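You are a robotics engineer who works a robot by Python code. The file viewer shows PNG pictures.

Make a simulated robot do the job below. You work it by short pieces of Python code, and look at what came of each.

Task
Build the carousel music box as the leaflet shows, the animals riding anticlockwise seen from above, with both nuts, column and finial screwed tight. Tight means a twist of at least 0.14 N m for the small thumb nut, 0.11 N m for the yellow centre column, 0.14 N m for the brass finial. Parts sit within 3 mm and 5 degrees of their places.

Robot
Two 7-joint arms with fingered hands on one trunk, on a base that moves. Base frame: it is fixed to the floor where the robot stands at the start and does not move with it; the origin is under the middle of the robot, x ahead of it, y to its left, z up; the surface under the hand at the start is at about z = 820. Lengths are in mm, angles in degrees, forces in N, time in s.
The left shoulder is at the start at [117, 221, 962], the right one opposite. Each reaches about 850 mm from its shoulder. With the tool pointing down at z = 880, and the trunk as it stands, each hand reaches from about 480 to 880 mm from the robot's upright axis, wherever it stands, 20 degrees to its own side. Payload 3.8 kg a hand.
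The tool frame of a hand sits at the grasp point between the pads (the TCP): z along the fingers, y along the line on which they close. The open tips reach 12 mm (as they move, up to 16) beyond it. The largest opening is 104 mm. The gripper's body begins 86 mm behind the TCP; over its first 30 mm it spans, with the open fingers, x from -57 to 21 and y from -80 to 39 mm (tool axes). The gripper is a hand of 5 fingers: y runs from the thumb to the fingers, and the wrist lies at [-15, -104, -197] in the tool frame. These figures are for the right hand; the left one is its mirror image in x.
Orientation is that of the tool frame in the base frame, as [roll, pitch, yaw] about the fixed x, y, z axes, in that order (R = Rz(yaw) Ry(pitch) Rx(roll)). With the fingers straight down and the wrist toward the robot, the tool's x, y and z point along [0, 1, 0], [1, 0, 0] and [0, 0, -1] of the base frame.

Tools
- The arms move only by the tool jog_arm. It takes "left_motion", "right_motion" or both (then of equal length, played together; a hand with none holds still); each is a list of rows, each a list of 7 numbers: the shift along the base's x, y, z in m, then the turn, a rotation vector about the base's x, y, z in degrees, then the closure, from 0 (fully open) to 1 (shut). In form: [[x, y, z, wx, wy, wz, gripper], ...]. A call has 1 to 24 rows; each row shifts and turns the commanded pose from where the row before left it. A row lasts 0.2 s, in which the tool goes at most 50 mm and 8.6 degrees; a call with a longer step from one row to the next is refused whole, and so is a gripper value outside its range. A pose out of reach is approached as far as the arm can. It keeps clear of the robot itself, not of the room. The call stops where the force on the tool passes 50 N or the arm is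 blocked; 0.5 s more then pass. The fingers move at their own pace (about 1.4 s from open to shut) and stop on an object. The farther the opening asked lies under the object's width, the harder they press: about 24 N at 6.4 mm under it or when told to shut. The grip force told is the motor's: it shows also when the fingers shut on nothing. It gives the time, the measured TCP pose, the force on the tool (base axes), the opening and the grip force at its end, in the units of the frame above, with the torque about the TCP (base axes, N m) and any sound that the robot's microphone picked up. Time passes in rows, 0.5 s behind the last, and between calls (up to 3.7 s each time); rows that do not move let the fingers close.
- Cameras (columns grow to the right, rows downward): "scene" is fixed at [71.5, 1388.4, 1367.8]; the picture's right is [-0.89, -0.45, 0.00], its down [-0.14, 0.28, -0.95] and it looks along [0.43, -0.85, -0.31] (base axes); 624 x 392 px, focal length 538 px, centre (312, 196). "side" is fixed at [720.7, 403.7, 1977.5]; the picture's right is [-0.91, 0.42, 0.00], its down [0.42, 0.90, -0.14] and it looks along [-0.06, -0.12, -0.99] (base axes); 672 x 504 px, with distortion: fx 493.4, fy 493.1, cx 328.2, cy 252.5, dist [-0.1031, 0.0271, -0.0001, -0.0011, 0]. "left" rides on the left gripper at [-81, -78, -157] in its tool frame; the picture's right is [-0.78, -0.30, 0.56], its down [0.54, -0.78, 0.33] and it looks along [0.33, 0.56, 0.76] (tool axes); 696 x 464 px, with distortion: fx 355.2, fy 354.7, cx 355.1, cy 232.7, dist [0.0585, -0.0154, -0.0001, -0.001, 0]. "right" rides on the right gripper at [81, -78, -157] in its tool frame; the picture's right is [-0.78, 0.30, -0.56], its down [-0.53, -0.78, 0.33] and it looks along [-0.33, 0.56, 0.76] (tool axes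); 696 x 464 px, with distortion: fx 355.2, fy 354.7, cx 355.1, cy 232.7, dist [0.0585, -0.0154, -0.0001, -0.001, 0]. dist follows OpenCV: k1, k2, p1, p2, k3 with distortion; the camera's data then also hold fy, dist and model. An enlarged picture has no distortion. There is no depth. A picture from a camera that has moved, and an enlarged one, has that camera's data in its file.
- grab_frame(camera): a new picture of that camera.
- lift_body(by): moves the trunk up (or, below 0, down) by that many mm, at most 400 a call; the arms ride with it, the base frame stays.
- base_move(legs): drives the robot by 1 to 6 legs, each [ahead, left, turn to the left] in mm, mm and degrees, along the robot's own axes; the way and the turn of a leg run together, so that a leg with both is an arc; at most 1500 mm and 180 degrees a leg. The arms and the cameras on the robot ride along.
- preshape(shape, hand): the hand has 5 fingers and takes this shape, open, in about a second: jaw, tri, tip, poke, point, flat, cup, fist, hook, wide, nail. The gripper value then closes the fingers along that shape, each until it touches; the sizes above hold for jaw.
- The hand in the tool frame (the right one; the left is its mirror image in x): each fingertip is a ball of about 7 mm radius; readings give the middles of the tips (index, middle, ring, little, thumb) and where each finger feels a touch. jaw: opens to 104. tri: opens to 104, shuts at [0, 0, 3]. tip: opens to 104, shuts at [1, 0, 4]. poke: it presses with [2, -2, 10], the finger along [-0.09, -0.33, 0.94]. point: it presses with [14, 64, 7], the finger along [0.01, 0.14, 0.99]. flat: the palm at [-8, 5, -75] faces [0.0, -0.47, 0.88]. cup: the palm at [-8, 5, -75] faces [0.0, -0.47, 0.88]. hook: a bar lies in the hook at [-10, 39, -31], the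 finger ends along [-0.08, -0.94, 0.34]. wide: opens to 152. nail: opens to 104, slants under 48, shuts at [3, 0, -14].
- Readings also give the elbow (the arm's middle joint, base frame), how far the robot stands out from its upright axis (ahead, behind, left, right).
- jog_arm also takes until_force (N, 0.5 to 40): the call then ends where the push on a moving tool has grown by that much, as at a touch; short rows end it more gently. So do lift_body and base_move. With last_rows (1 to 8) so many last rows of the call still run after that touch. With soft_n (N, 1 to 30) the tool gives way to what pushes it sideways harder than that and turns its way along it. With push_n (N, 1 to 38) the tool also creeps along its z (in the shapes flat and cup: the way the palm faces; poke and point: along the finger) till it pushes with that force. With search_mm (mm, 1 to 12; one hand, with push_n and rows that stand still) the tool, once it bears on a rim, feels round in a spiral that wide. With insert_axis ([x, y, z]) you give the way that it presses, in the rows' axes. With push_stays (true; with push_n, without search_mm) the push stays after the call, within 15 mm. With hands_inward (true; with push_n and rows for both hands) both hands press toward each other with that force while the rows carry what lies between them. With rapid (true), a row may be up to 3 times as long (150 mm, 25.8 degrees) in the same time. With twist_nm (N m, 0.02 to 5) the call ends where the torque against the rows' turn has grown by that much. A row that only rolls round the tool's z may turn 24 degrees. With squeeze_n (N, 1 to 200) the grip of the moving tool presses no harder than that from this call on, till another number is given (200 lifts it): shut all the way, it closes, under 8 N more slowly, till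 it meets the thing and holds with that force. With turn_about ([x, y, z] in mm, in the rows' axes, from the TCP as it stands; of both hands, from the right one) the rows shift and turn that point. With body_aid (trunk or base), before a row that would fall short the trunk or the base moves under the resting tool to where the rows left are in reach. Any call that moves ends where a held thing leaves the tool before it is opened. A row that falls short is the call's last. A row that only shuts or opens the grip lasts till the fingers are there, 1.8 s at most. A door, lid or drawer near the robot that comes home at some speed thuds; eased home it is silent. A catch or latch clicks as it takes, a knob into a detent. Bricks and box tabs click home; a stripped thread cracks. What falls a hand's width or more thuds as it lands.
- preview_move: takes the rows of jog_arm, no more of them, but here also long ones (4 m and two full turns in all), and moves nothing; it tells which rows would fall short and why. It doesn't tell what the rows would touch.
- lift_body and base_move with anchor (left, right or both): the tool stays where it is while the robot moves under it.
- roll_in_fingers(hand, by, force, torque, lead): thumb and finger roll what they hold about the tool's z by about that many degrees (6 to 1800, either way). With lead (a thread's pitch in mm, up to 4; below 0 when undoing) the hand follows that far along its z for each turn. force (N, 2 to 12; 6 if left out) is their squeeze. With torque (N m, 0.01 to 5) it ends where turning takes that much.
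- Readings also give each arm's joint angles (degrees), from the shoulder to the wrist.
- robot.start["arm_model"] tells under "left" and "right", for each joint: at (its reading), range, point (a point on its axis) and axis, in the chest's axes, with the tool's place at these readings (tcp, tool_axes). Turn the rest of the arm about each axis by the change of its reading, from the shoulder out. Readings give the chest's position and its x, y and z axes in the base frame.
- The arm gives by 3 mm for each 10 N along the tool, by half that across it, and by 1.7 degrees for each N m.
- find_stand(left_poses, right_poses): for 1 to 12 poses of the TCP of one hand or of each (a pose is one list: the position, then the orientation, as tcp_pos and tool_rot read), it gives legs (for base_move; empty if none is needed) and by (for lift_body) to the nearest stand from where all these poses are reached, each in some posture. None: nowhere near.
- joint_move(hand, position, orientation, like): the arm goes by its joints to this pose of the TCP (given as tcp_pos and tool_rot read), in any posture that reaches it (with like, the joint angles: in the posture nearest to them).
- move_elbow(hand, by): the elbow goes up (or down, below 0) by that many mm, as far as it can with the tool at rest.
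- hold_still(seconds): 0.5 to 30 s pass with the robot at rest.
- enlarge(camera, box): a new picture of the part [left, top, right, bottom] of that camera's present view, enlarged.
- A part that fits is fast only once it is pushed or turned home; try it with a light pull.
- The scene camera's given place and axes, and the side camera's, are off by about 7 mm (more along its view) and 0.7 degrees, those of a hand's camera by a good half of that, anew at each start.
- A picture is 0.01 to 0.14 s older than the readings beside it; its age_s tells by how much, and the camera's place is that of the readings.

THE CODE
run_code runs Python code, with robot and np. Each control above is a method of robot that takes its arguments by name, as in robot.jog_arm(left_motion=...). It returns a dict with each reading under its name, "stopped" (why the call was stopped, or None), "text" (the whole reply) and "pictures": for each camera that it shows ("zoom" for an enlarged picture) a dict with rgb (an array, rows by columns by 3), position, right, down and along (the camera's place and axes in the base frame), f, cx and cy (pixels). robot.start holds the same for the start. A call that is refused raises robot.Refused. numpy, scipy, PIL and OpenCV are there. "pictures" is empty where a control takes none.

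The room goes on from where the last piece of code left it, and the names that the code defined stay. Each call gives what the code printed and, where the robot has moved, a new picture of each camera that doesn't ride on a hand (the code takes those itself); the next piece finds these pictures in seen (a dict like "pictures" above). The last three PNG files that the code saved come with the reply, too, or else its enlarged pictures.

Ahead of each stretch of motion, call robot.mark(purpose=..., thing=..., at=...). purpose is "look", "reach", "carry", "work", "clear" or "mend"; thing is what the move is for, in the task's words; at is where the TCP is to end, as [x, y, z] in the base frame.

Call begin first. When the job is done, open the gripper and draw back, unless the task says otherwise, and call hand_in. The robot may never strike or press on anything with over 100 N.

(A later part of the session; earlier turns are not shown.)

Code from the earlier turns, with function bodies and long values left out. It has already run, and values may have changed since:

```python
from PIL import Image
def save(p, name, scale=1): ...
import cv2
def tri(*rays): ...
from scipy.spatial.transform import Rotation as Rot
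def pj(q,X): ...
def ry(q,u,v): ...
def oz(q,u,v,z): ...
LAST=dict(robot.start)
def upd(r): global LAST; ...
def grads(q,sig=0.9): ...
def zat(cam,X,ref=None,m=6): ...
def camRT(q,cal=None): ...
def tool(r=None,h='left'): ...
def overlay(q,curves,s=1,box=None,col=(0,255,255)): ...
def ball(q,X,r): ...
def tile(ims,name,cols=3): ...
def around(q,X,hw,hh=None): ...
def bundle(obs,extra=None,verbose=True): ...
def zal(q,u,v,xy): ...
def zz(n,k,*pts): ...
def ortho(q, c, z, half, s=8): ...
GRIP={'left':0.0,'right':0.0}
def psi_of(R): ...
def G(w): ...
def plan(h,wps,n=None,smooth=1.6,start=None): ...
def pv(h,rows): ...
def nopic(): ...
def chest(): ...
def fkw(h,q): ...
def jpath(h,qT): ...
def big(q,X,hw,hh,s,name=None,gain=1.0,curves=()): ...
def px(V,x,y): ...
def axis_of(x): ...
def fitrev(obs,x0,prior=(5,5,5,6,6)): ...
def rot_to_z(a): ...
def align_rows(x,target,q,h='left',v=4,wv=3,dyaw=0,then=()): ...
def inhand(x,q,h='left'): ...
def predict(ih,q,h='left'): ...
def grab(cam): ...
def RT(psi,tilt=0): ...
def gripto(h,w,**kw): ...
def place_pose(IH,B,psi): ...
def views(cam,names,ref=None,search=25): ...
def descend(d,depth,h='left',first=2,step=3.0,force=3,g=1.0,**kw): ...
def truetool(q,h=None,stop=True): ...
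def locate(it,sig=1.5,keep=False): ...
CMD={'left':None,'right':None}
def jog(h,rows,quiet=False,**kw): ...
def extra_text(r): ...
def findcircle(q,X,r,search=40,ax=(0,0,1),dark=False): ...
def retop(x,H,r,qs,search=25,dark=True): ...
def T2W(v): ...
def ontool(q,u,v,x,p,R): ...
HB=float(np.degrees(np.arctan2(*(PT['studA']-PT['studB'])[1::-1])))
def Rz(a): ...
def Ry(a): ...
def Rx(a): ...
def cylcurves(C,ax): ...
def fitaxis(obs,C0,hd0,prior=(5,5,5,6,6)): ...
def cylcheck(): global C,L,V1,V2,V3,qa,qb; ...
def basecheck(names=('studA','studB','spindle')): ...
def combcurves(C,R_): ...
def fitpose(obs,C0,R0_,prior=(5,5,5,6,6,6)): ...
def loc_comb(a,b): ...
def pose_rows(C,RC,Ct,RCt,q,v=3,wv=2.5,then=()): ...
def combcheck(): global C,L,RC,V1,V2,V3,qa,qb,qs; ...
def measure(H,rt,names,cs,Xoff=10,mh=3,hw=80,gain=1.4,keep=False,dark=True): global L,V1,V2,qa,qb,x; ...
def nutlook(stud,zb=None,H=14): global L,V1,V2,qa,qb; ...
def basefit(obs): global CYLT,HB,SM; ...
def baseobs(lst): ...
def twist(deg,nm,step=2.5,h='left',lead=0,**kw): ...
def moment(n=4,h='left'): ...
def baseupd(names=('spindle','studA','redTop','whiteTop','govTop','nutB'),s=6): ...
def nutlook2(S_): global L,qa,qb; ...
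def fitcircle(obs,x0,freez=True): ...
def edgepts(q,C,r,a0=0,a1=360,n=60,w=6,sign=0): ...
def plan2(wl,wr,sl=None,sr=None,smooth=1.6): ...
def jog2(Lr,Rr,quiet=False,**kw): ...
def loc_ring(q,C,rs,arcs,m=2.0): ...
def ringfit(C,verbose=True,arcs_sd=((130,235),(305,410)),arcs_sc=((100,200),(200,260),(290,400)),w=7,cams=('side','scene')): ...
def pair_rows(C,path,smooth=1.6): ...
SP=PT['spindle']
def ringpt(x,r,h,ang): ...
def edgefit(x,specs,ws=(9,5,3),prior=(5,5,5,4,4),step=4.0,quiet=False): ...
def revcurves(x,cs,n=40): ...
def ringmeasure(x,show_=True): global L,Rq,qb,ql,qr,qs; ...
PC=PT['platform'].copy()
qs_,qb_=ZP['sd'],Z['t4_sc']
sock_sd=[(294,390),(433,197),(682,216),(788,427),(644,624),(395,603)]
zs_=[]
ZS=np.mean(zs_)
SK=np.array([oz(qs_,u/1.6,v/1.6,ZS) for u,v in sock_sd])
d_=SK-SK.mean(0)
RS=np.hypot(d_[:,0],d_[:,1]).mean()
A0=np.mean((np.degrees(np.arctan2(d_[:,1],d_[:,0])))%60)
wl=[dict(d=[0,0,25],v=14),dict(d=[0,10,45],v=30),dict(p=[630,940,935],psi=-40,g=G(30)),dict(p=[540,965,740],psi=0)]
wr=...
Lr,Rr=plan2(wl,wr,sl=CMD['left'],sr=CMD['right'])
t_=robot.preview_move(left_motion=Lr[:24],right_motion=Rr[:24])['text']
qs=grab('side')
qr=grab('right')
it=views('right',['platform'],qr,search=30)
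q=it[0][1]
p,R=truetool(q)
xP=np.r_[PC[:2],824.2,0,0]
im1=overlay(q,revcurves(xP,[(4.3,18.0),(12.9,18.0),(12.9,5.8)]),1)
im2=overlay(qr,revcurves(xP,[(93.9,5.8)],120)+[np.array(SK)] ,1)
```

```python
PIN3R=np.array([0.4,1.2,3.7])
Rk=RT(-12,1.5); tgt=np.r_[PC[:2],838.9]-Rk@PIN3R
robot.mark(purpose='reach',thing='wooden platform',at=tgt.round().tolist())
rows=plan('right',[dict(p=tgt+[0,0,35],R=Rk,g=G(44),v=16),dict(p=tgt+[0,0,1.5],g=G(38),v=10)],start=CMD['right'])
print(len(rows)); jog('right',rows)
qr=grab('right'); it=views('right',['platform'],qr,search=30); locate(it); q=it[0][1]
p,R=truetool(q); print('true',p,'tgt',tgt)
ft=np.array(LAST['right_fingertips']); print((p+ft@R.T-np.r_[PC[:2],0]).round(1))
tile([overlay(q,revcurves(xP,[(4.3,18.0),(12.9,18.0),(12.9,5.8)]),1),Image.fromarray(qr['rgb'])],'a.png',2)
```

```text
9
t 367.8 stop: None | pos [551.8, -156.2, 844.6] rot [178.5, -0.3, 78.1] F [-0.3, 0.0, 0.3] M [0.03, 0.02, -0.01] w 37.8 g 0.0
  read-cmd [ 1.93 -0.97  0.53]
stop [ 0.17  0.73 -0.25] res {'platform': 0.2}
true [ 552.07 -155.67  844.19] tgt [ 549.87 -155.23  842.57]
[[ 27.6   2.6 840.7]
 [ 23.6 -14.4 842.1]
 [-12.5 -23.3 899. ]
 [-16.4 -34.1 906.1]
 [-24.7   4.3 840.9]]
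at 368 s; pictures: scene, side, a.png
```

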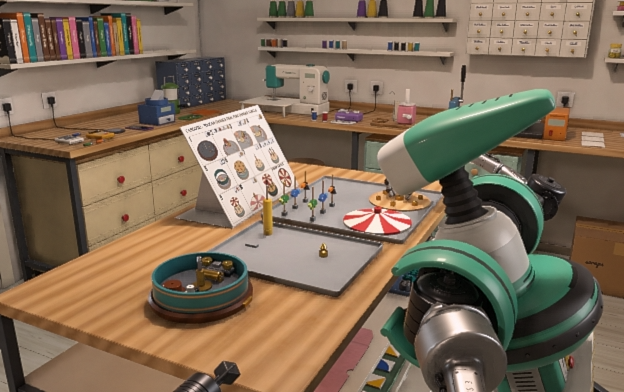

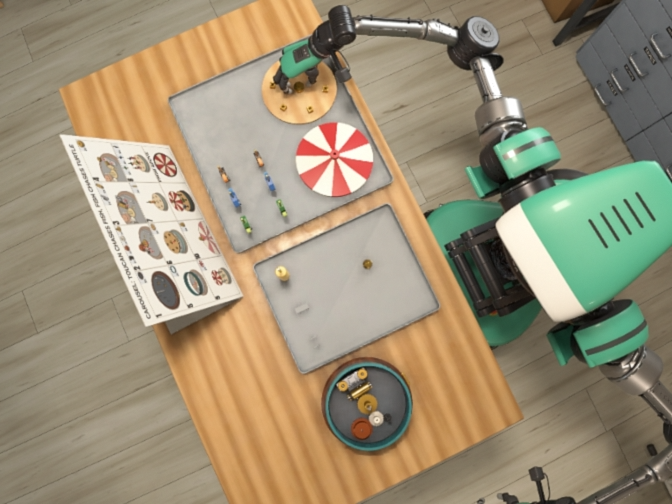

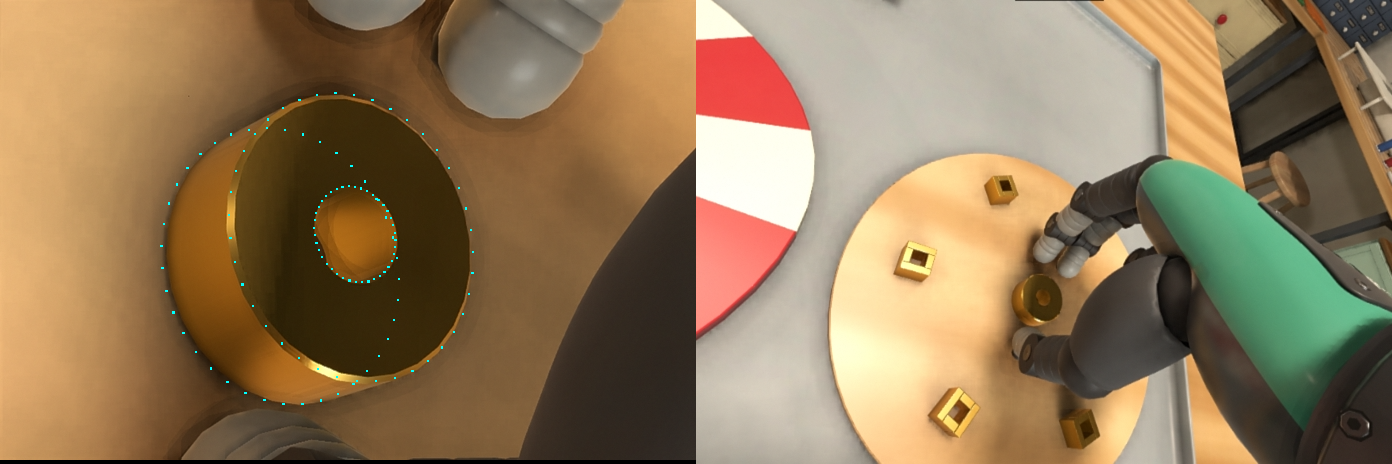

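```python
r=jog('right',[[-0.0014,0.0008,-0.0024,0,0,0,G(34)],[0,0,0,0,0,0,1.0]],squeeze_n=20)
qr=grab('right'); it=views('right',['platform'],qr,search=30); locate(it); q=it[0][1]
p,R=truetool(q); print('true',p)
ft=np.array(LAST['right_fingertips']); print((p+ft@R.T-np.r_[PC[:2],0]).round(1)); print(LAST['right_touch'])
tile([overlay(q,revcurves(xP,[(4.3,18.0),(12.9,18.0),(12.9,5.8)]),1),overlay(qr,revcurves(xP,[(93.9,5.8)],120)+[np.array(SK)] ,1)],'a.png',2)
P0=CMD['right'][0]
rows=plan('right',[dict(d=[0,0,25],v=12),dict(d=[0,0,55],v=25),dict(p=[575,40,965],R=RT(5,1.5),v=42),dict(p=[625,330,965],R=RT(30,1.5),v=45),dict(p=[718,600,950],R=RT(54,1.5),v=42)],start=CMD['right'])
print(len(rows)); print(robot.preview_move(right_motion=rows[:24])['text'])
```

```text
t 369.1 stop: None | pos [549.1, -154.7, 843.1] rot [178.5, -0.3, 78.1] F [-0.4, 0.3, 0.4] M [0.02, 0.0, 0.01] w 21.8 g 12.2
  > right_touch: [[5.4, 12.0, 3.7], [-6.9, 12.6, 2.6], -, -, [0.6, -13.4, 3.6]]
  read-cmd [ 0.63 -0.27  1.43]
stop [ 0.83 -1.08  1.05] res {'platform': 0.4}
true [ 550.11 -154.03  843.52]
[[ 15.6   5.8 839.8]
 [ 14.1 -11.8 840.7]
 [-14.7 -21.8 899. ]
 [-18.5 -32.7 905.3]
 [-18.5   4.6 840.4]]
[[5.4, 12.0, 3.7], [-6.9, 12.6, 2.6], None, None, [0.6, -13.4, 3.6]]
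25
every row is in reach
right fingertips at the last pose, as now bent (base frame): [[717.0, 606.0, 947.0], [731.0, 596.0, 948.0], [729.0, 566.0, 1006.0], [737.0, 559.0, 1012.0], [703.0, 574.0, 947.0]]
at 369 s; pictures: scene, side, a.png
```

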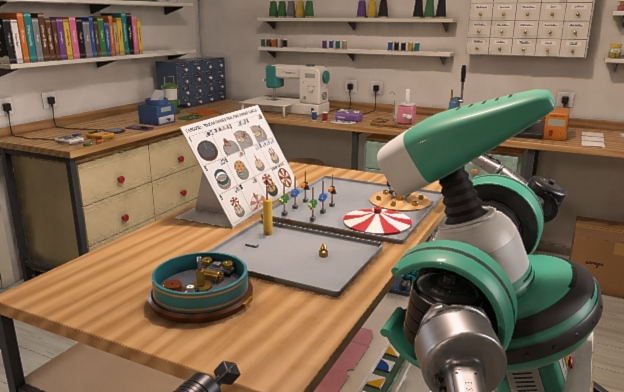

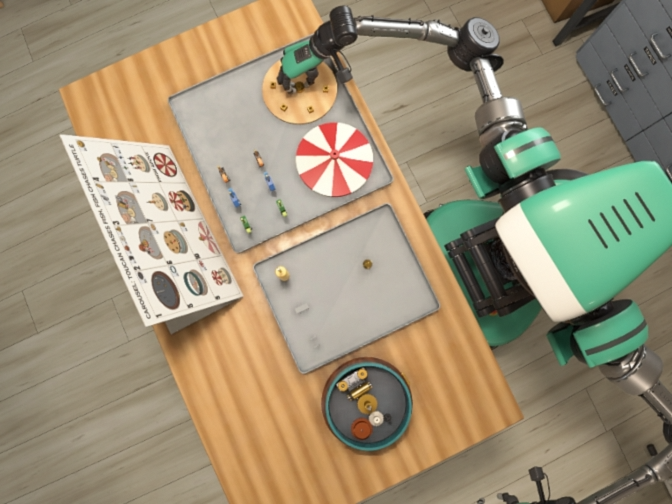

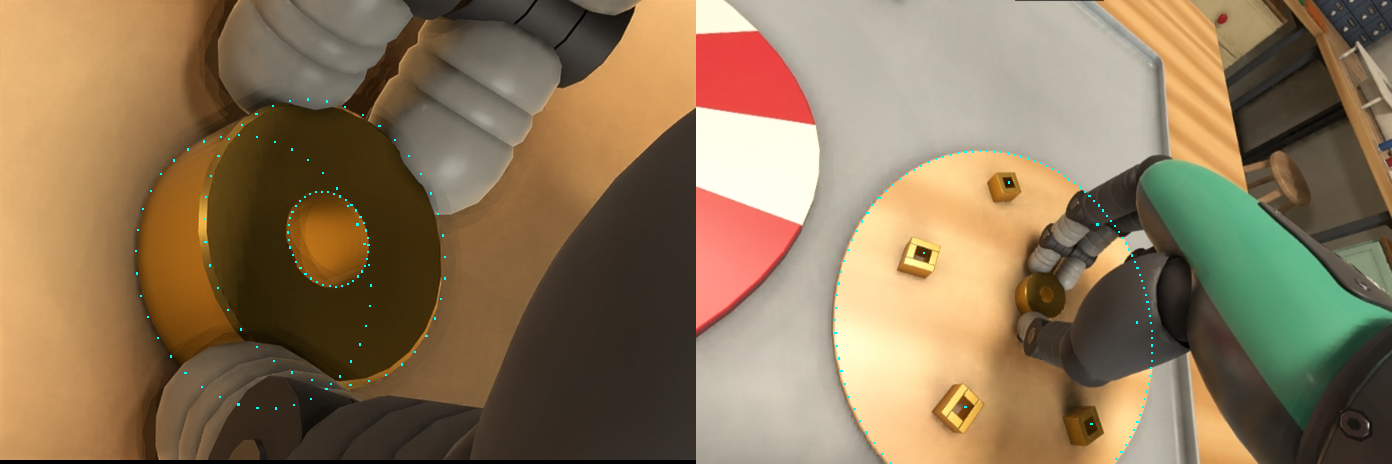

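```python
r=jog('right',[[0,0,0,0,0,0,G(30)],[0.0007,-0.0002,-0.0012,0,0,0,G(30)],[0,0,-0.0013,0,0,0,G(30)],[0,0,0,0,0,0,G(30)],[0,0,0,0,0,0,1.0],[0,0,0,0,0,0,1.0]],squeeze_n=20)
qr=grab('right'); q=zat('right',PC,qr,6); qs=zat('side',PC)
p,R=truetool(q); print('true',p)
ft=np.array(LAST['right_fingertips']); print((p+ft@R.T-np.r_[PC[:2],0]).round(1)); print(LAST['right_touch'])
tile([overlay(q,revcurves(xP,[(4.3,18.0),(12.9,18.0),(12.9,5.8)]),1),overlay(qr,revcurves(xP,[(93.9,5.8)],120)+[np.array(SK)] ,1)],'a.png',2)
```

```text
t 371.6 stop: None | pos [549.7, -154.3, 843.1] rot [178.7, -0.3, 78.2] F [-0.1, 0.6, 4.3] M [0.06, 0.11, -0.01] w 15.8 g 20.1
  > left_mean force: [-0.08, 0.08, 0.12]
  > right_touch: [[6.7, 10.8, 3.8], [-6.6, 11.2, 4.3], -, -, [0.5, -15.0, 5.9]]
  read-cmd [0.53 0.33 3.93]
true [ 550.88 -153.75  842.34]
[[ 17.    6.9 839.4]
 [ 12.7 -10.9 838.4]
 [-14.  -22.  899.2]
 [-17.  -32.4 906.7]
 [-17.7   4.9 839.3]]
[[6.7, 10.8, 3.8], [-6.6, 11.2, 4.3], None, None, [0.5, -15.0, 5.9]]
at 372 s; pictures: scene, side, a.png
```

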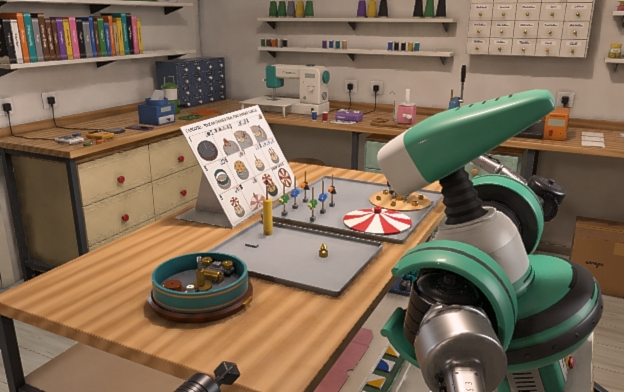

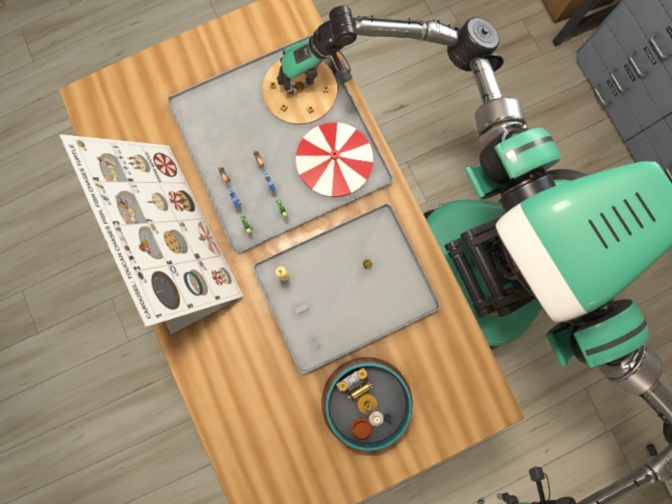

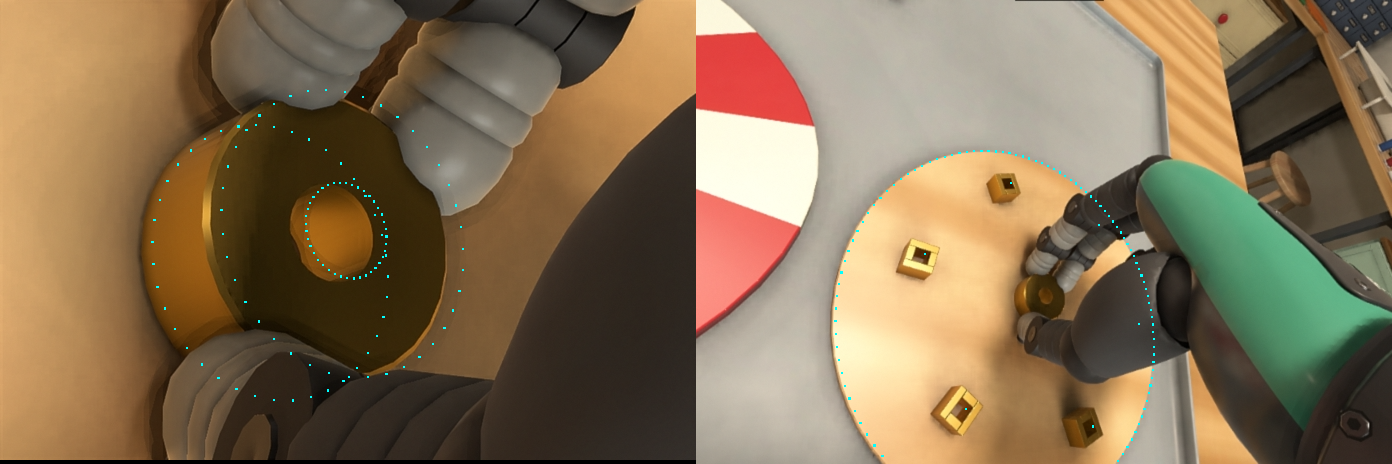

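```python
robot.mark(purpose='carry',thing='wooden platform',at=[719,603,900])
st=CMD['right']
Rp=RT(54,1.5)
hov=np.r_[SP[:2],911.2+14.6+9]-Rp@np.array([0.2,-0.8,4.0])
rows=plan('right',[dict(d=[0,0,25],v=14),dict(d=[0,0,55],v=30),dict(p=[575,40,962],R=RT(5,1.5),v=45),dict(p=[625,330,962],R=RT(30,1.5),v=48),dict(p=[708,570,955],R=RT(51,1.5),v=45),dict(p=hov,R=Rp,v=20)],start=st,n=24)
print(len(rows),max(np.linalg.norm(r_[:3]) for r_ in rows),hov)
r=jog('right',rows)
qr=grab('right'); qs=zat('side',SP,None,3); qc=zat('scene',SP,None,3)
tile([Image.fromarray(qr['rgb']),Image.fromarray(qs['rgb']),Image.fromarray(qc['rgb'])],'a.png',2)
```

```text
24 0.04700256576996623 [720.85 605.19 938.82]
t 376.9 stop: None | pos [720.8, 606.7, 936.3] rot [178.6, -0.1, 143.7] F [0.7, -0.1, -1.8] M [-0.02, -0.03, 0.0] w 13.1 g 19.5
  > right_touch: [[7.8, 9.9, 4.0], [-7.2, 10.4, 3.6], -, -, [-1.1, -13.1, 3.2]]
  read-cmd [-0.05  1.51 -2.52]
at 377 s; pictures: scene, side, a.png
```

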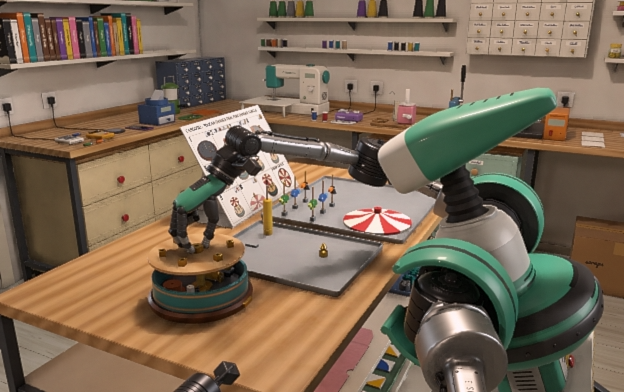

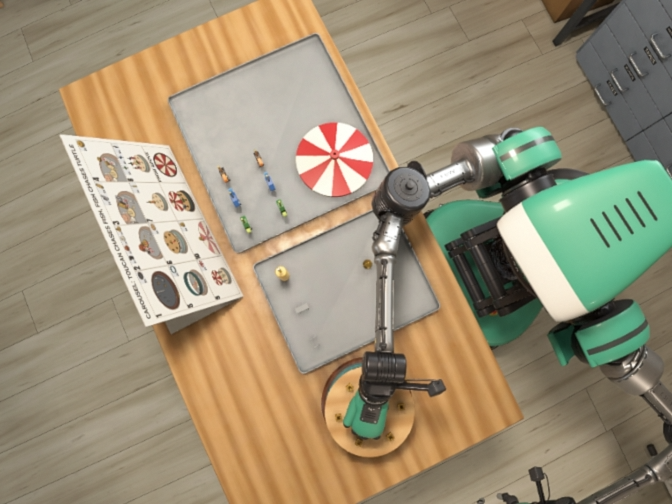

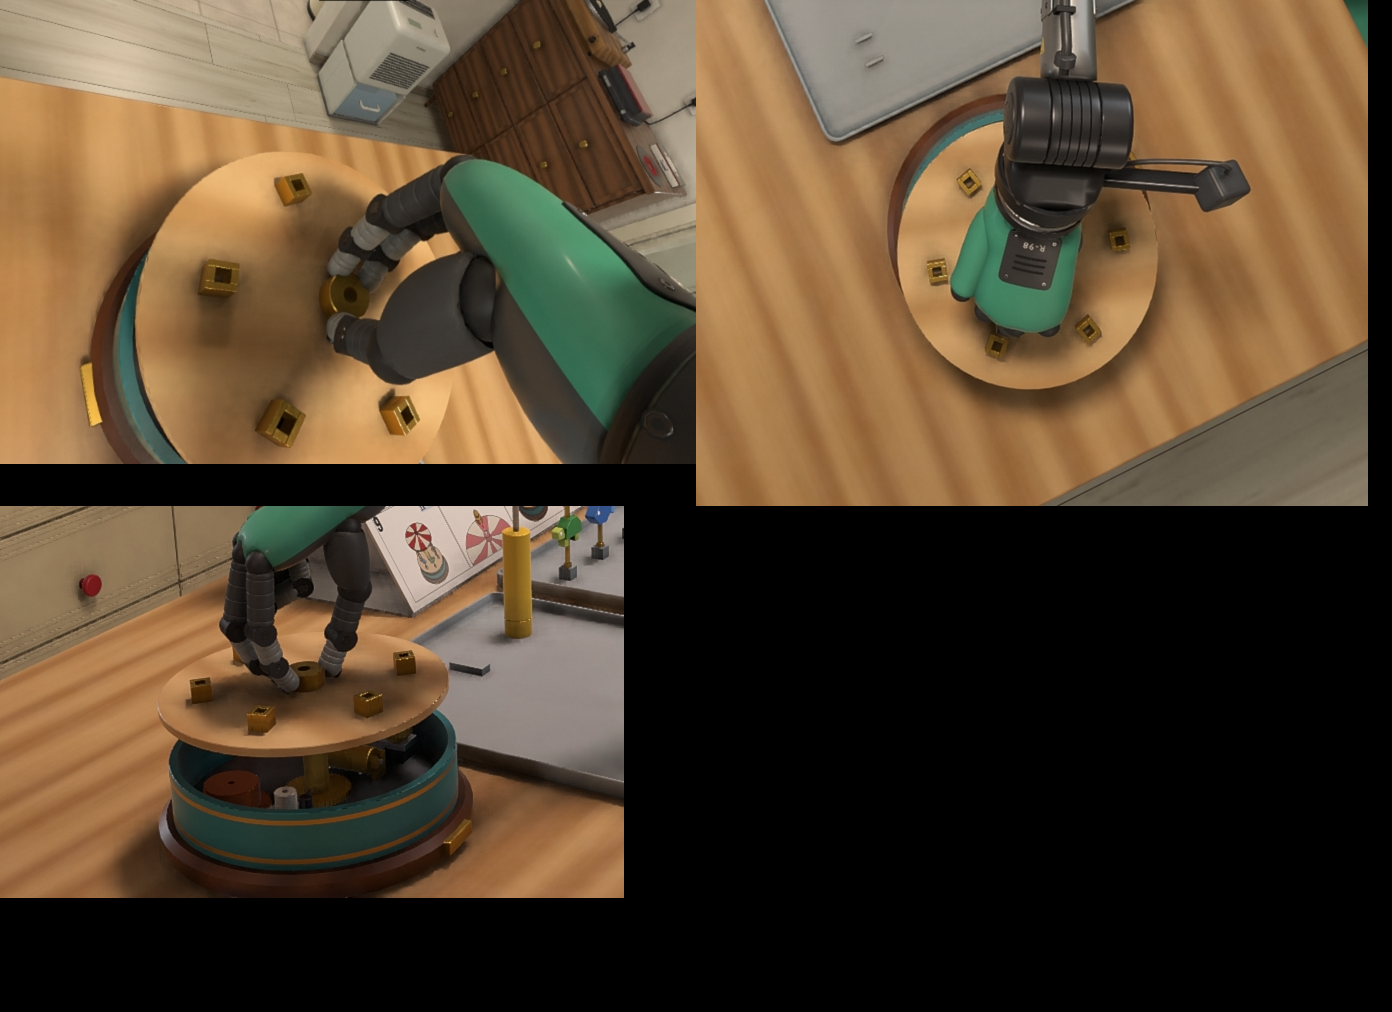

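```python
p,R=tool(h='right'); x0=np.r_[p+R@np.array([0.2,-1.5,4.0])-[0,0,14.8],0,0]; print(x0)
qs4=zat('side',x0[:3],None,4); qc4=zat('scene',x0[:3],None,4)
def platfit(x0,qs4,qc4,qr=None,ws=(9,5,3)):
    specs=[(qs4,93.9,5.8,-20,200),(qc4,93.9,5.8,0,360),(qc4,93.9,0,70,190)]
    if qr is not None: specs.append((qr,93.9,5.8,40,230))
    return edgefit(x0,specs,ws=ws)
x1=platfit(x0,qs4,qc4); x2=platfit(x0,qs4,qc4,qr)
cv_=revcurves(x1,[(93.9,5.8)],90)+revcurves(x1,[(12.9,18),(4.3,18)],20)
tile([overlay(qs4,cv_),overlay(qc4,cv_),overlay(qr,cv_)],'a.png',2); print(SP)
```

```text
[719.8  605.69 917.46   0.     0.  ]
fit [722.73 607.15 917.98   0.97   0.32] +- [0.05 0.05 0.05 0.04 0.03] [('si', 53, 0.12), ('sc', 84, 0.14), ('sc', 30, 0.11)]
fit [722.81 607.06 917.9    0.95   0.31] +- [0.04 0.04 0.04 0.04 0.03] [('si', 53, 0.14), ('sc', 84, 0.14), ('sc', 30, 0.14), ('ri', 39, 0.28)]
[720.28 604.74 911.19]
at 377 s; pictures: a.png
```

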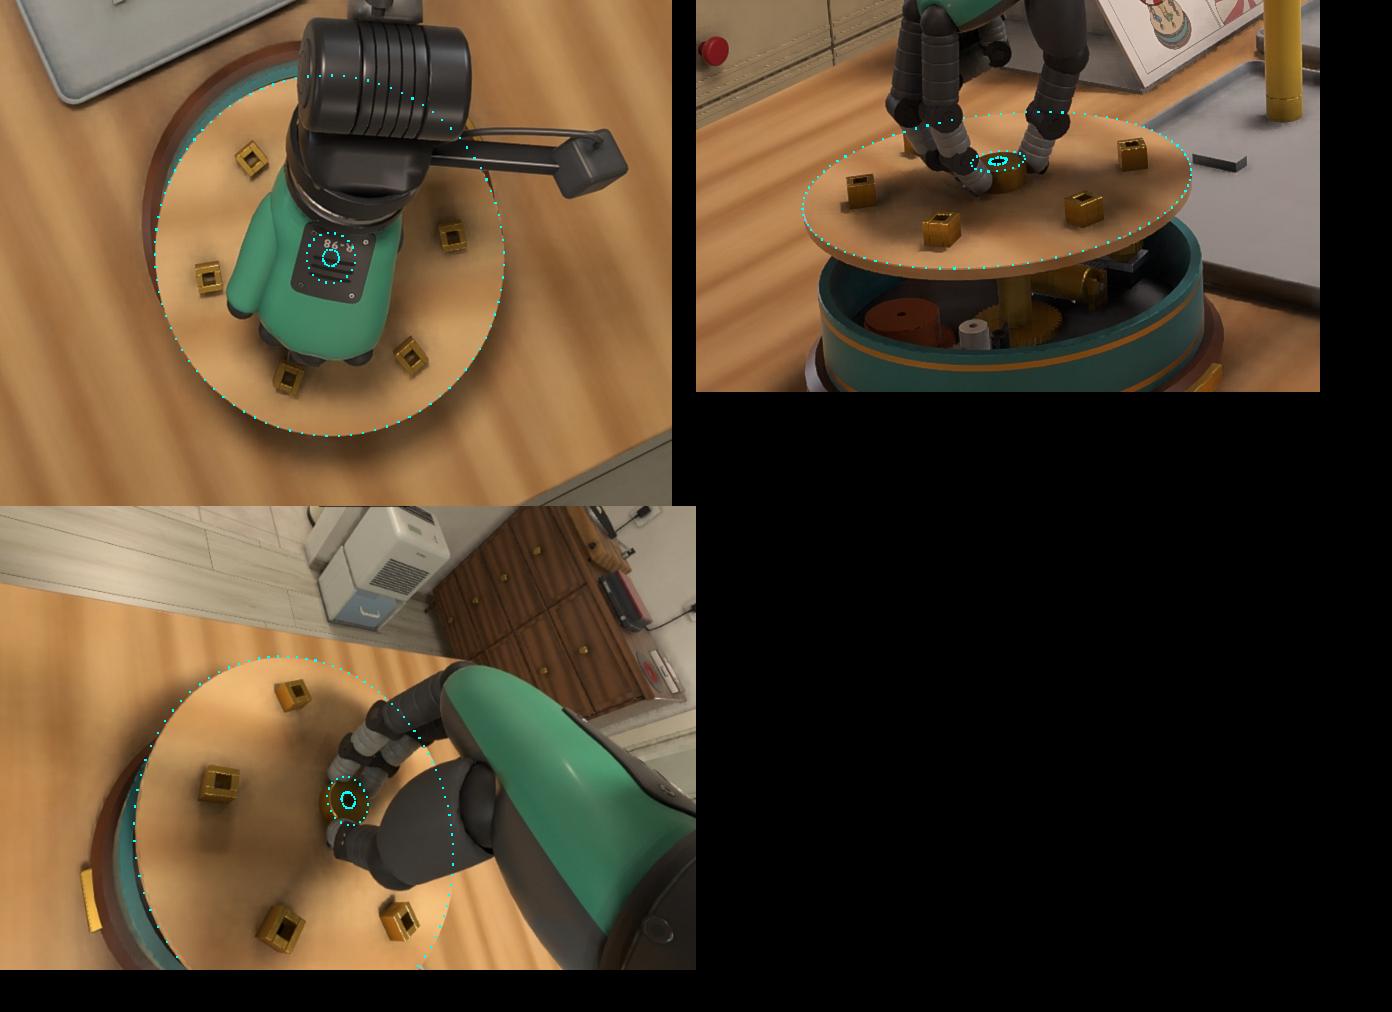

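```python
def sqpts(c,ang,a,n=6):
    t=np.linspace(-.8,.8,n); u=np.array([np.cos(np.radians(ang)),np.sin(np.radians(ang)),0]); v=np.array([-u[1],u[0],0]); P=[];N=[]
    for e,f in((u,v),(v,u),(-u,v),(-v,u)):
        for s in t: P.append(c+a*e+a*s*f); N.append(f)
    return np.array(P),np.array(N)
def sockscore(q,x,A,ks=range(6),dc=(0,0,0)):
    gx,gy=grads(q); s=0
    for k in ks:
        c=ringpt(x,RS,18.4,A+60*k)[0]+dc
        for a in(3.35,6.4):
            P,T=sqpts(c,A+60*k,a); E=pj(q,P); Tt=pj(q,P+.3*T)-E; Tt/=np.linalg.norm(Tt,axis=1)[:,None]; E=(E-.5).astype(np.float32)
            a_=cv2.remap(gx,E[None,:,0],E[None,:,1],cv2.INTER_LINEAR)[0]; b_=cv2.remap(gy,E[None,:,0],E[None,:,1],cv2.INTER_LINEAR)[0]
            s+=np.sqrt(np.linalg.norm(a_*Tt[:,1,None]-b_*Tt[:,0,None],axis=1)).mean()
    return s
def sockangle(q,x,lo=0,hi=60):
    A=np.arange(lo,hi,0.2); s=[sockscore(q,x,a) for a in A]; return A[int(np.argmax(s))]
a1=sockangle(qs4,x2); a2=sockangle(qc4,x2); print(a1,a2,'want',HB+30)
cv_=[sqpts(ringpt(x2,RS,18.4,a1+60*k)[0],a1+60*k,a)[0] for k in range(6) for a in(3.35,6.4)]
tile([overlay(qs4,cv_),overlay(qc4,cv_)],'a.png',2)
```

```text
45.0 44.6 want 36.919860783249774
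at 377 s; pictures: a.png
```

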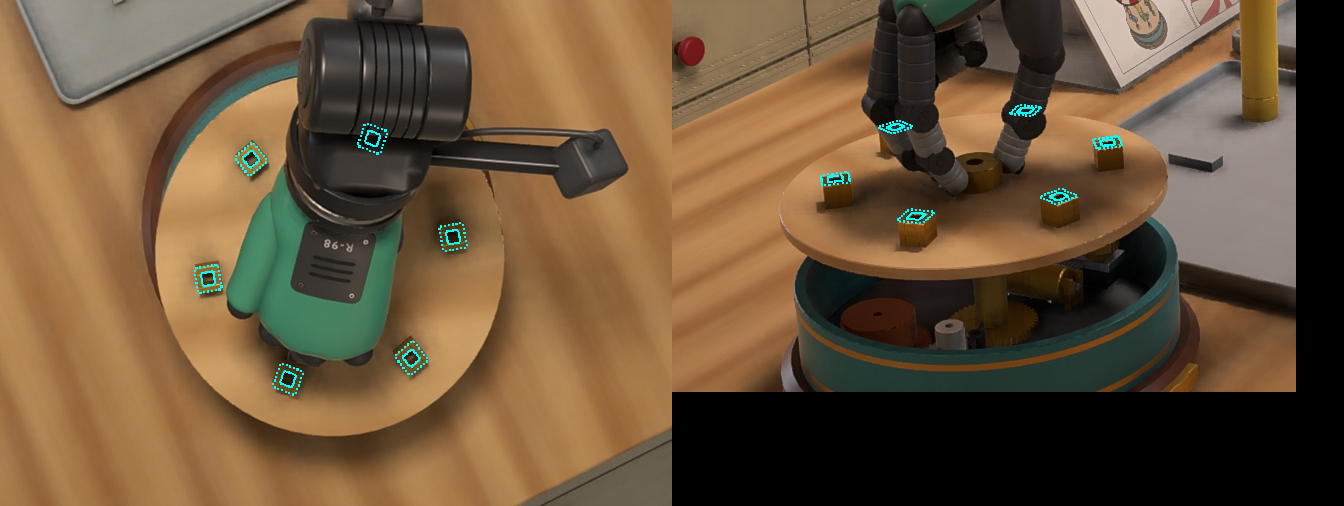

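```python
def rigid_rows(h,x,B,yaw=0,n=3,g=1.0,level=1.0):
    """rows that take the held part (pose x) upright to bottom B, turned by yaw"""
    p,R=tool(h=h); Q=Rot.from_rotvec(Rot.from_matrix(rot_to_z(axis_of(x))).as_rotvec()*level); Q=Rot.from_euler('z',yaw,degrees=True)*Q
    p2=np.array(B)+Q.apply(p-x[:3]); d=(p2-p)/1000/n; w=np.degrees(Q.as_rotvec())/n
    return [[*d.tolist(),*w.tolist(),g] for i in range(n)]
rows=rigid_rows('right',x2,np.r_[SP[:2],913.3],-7.9,3); print(np.round(rows[0],4))
jog('right',rows)
qr=grab('right'); x0=np.r_[SP[:2],913.3,0,0]; qs4=zat('side',x0[:3],None,4); qc4=zat('scene',x0[:3],None,4)
x3=platfit(x0,qs4,qc4); print(x3[:3]-SP, sockangle(qs4,x3))
cv_=revcurves(x3,[(93.9,5.8)],90)+revcurves(x3,[(12.9,18),(4.3,18)],20)
tile([overlay(qs4,cv_),overlay(qc4,cv_)],'a.png',2)
```

```text
[-0.   -0.   -0.    0.08 -0.32 -2.63  1.  ]
t 378.0 stop: None | pos [719.2, 602.7, 935.8] rot [177.4, 0.3, 136.3] F [-0.6, 0.0, -0.9] M [0.0, 0.01, 0.0] w 13.9 g 19.8
  > right_touch: [[6.7, 10.8, 3.9], [-5.4, 10.8, 4.7], -, -, [-0.1, -13.1, 2.8]]
  read-cmd [ 1.23 -0.39  1.62]
fit [719.71 605.04 913.88  -1.4    1.29] +- [0.05 0.04 0.07 0.07 0.05] [('si', 51, 0.14), ('sc', 82, 0.35), ('sc', 7, 0.7)]
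[-0.57  0.3   2.68] 35.0
at 378 s; pictures: scene, side, a.png
```

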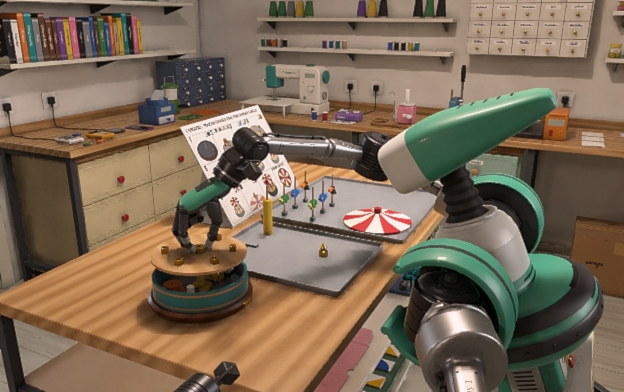

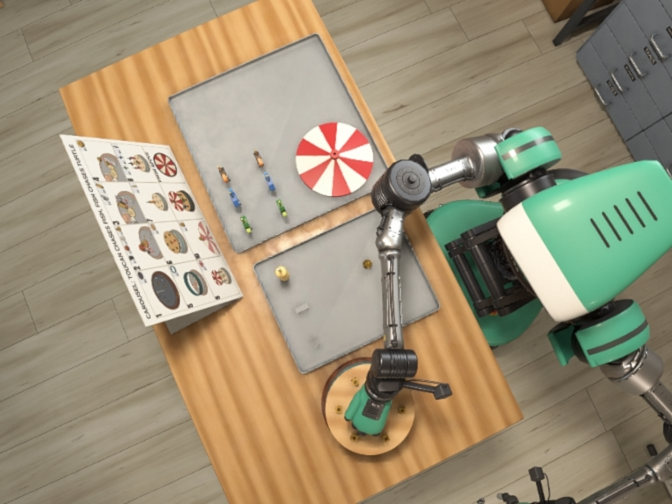

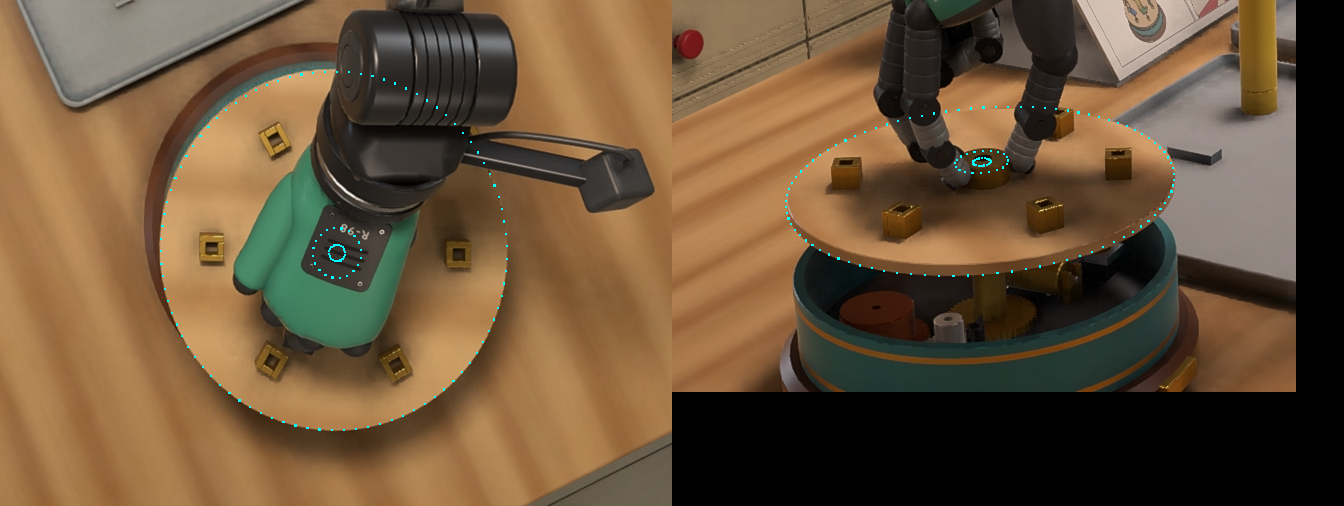

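```python
x3=platfit(np.r_[SP[:2],917.5,0,0],qs4,qc4); print(x3[:3]-SP, sockangle(qs4,x3))
x3b=platfit(x3,qs4,qc4,qr)
cv_=revcurves(x3,[(93.9,5.8)],90)+revcurves(x3,[(12.9,18),(4.3,18)],20)
q6=zat('scene',x3[:3]+[0,0,15],None,6); q6r=zat('right',x3[:3]+[0,0,15],qr,5)
tile([overlay(qs4,cv_),overlay(qc4,cv_),overlay(q6,cv_),overlay(q6r,cv_)],'a.png',2)
```

```text
fit [720.02 603.92 915.73  -0.32  -0.51] +- [0.05 0.04 0.04 0.03 0.03] [('si', 51, 0.13), ('sc', 78, 0.14), ('sc', 30, 0.13)]
[-0.26 -0.82  4.53] 34.0
fit [719.88 604.   915.8   -0.34  -0.5 ] +- [0.04 0.05 0.04 0.04 0.03] [('si', 50, 0.11), ('sc', 79, 0.14), ('sc', 30, 0.14), ('ri', 37, 0.59)]
at 378 s; pictures: a.png
```

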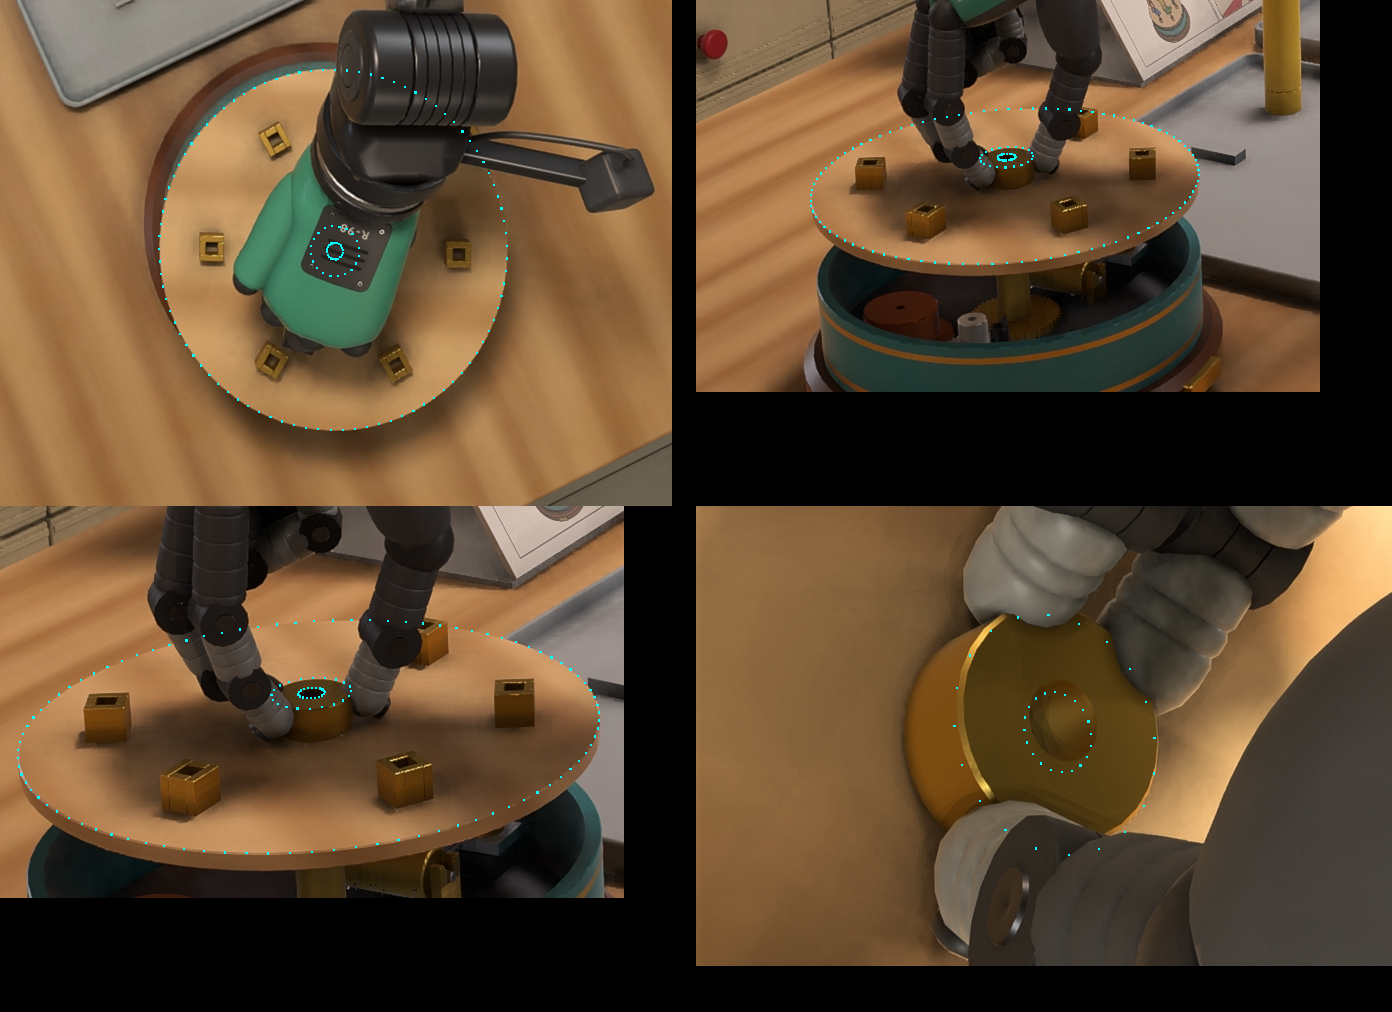

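```python
rows=rigid_rows('right',x3,np.r_[SP[:2],913.0],2.4,2)
rows+=[[0,0,-0.0015,0,0,0,1.0]]*3+[[0,0,-0.004,0,0,0,1.0]]*6+[[0,0,-0.002,0,0,0,1.0]]*3
r=jog('right',rows,until_force=5)
p,R=tool(h='right'); x0=np.r_[SP[:2],p[2]-19.5,0,0]; qs4=zat('side',x0[:3],None,4); qc4=zat('scene',x0[:3],None,4)
x4=platfit(x0,qs4,qc4); print(x4[:3]-SP, sockangle(qs4,x4))
cv_=revcurves(x4,[(93.9,5.8)],90)+revcurves(x4,[(12.9,18),(4.3,18)],20)
tile([overlay(qs4,cv_),overlay(qc4,cv_)],'a.png',2)
```

```text
t 379.9 stop: stopped in row 7 (right hand): the force on the tool changed by as much as was asked; the commanded pose now lies on the row's line, as far along as the tool got | pos [717.5, 604.7, 928.8] rot [178.2, 0.7, 138.4] F [1.5, 0.3, -0.6] M [0.01, 0.0, 0.02] w 13.7 g 19.5
  > right_touch: [[8.1, 10.6, 3.7], [-6.7, 11.3, 4.9], -, -, [0.4, -13.7, 3.0]]
  read-cmd [0. 0. 0.]
fit [719.28 604.98 909.64  -0.48   0.44] +- [0.05 0.04 0.05 0.04 0.03] [('si', 51, 0.13), ('sc', 73, 0.15), ('sc', 30, 0.07)]
[-1.    0.24 -1.55] 35.4
at 380 s; pictures: scene, side, a.png
```

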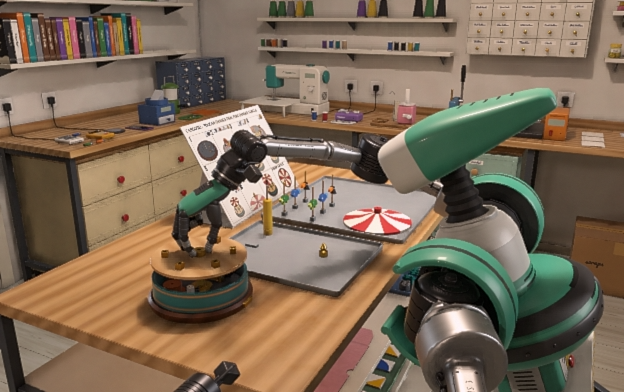

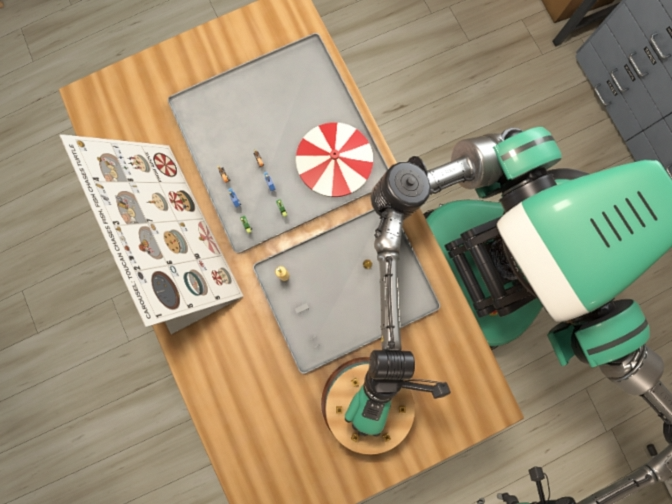

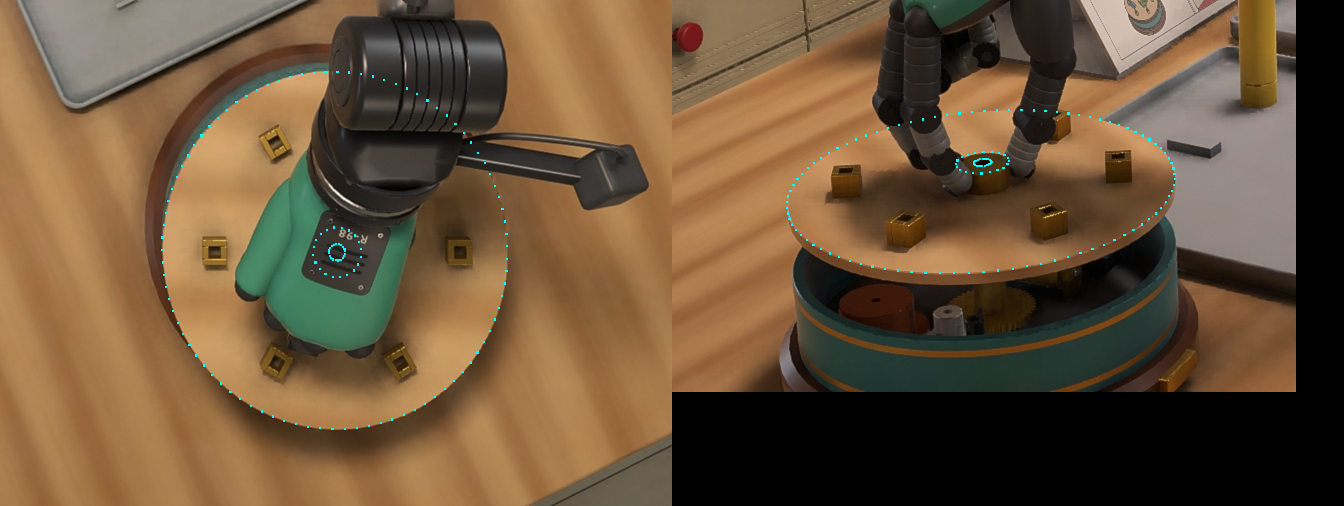

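```python
rows=[[0.0014,-0.0002,0,0.3,0.3,1.0,1.0],[0,0,-0.001,0,0,0,1.0],[0,0,-0.002,0,0,0,1.0]]+[[0,0,-0.004,0,0,0,1.0]]*5+[[0,0,-0.002,0,0,0,1.0]]*4
r=jog('right',rows,until_force=6)
p,R=tool(h='right'); x0=np.r_[SP[:2],p[2]-19.0,0,0]; qs4=zat('side',x0[:3],None,4); qc4=zat('scene',x0[:3],None,4)
x4=platfit(x0,qs4,qc4); print(x4[:3]-SP, sockangle(qs4,x4))
cv_=revcurves(x4,[(93.9,5.8)],90)+revcurves(x4,[(12.9,18),(4.3,18)],20)
tile([overlay(qs4,cv_),overlay(qc4,cv_)],'a.png',2)
```

```text
t 383.2 stop: stopped in row 12 (right hand): the force on the tool changed by as much as was asked; the commanded pose now lies on the row's line, as far along as the tool got | pos [721.5, 603.9, 900.8] rot [178.1, 0.1, 139.5] F [-0.7, -0.2, 0.5] M [0.02, 0.01, -0.01] w 13.8 g 20.3
  > right_touch: [[7.9, 10.7, 4.4], [-6.3, 11.1, 4.7], -, -, [0.3, -12.4, 3.8]]
  read-cmd [0. 0. 0.]
fit [720.69 605.05 882.12  -0.16  -0.67] +- [0.04 0.04 0.04 0.04 0.03] [('si', 51, 0.14), ('sc', 81, 0.14), ('sc', 30, 0.1)]
[  0.41   0.31 -29.08] 34.4
at 383 s; pictures: scene, side, a.png
```

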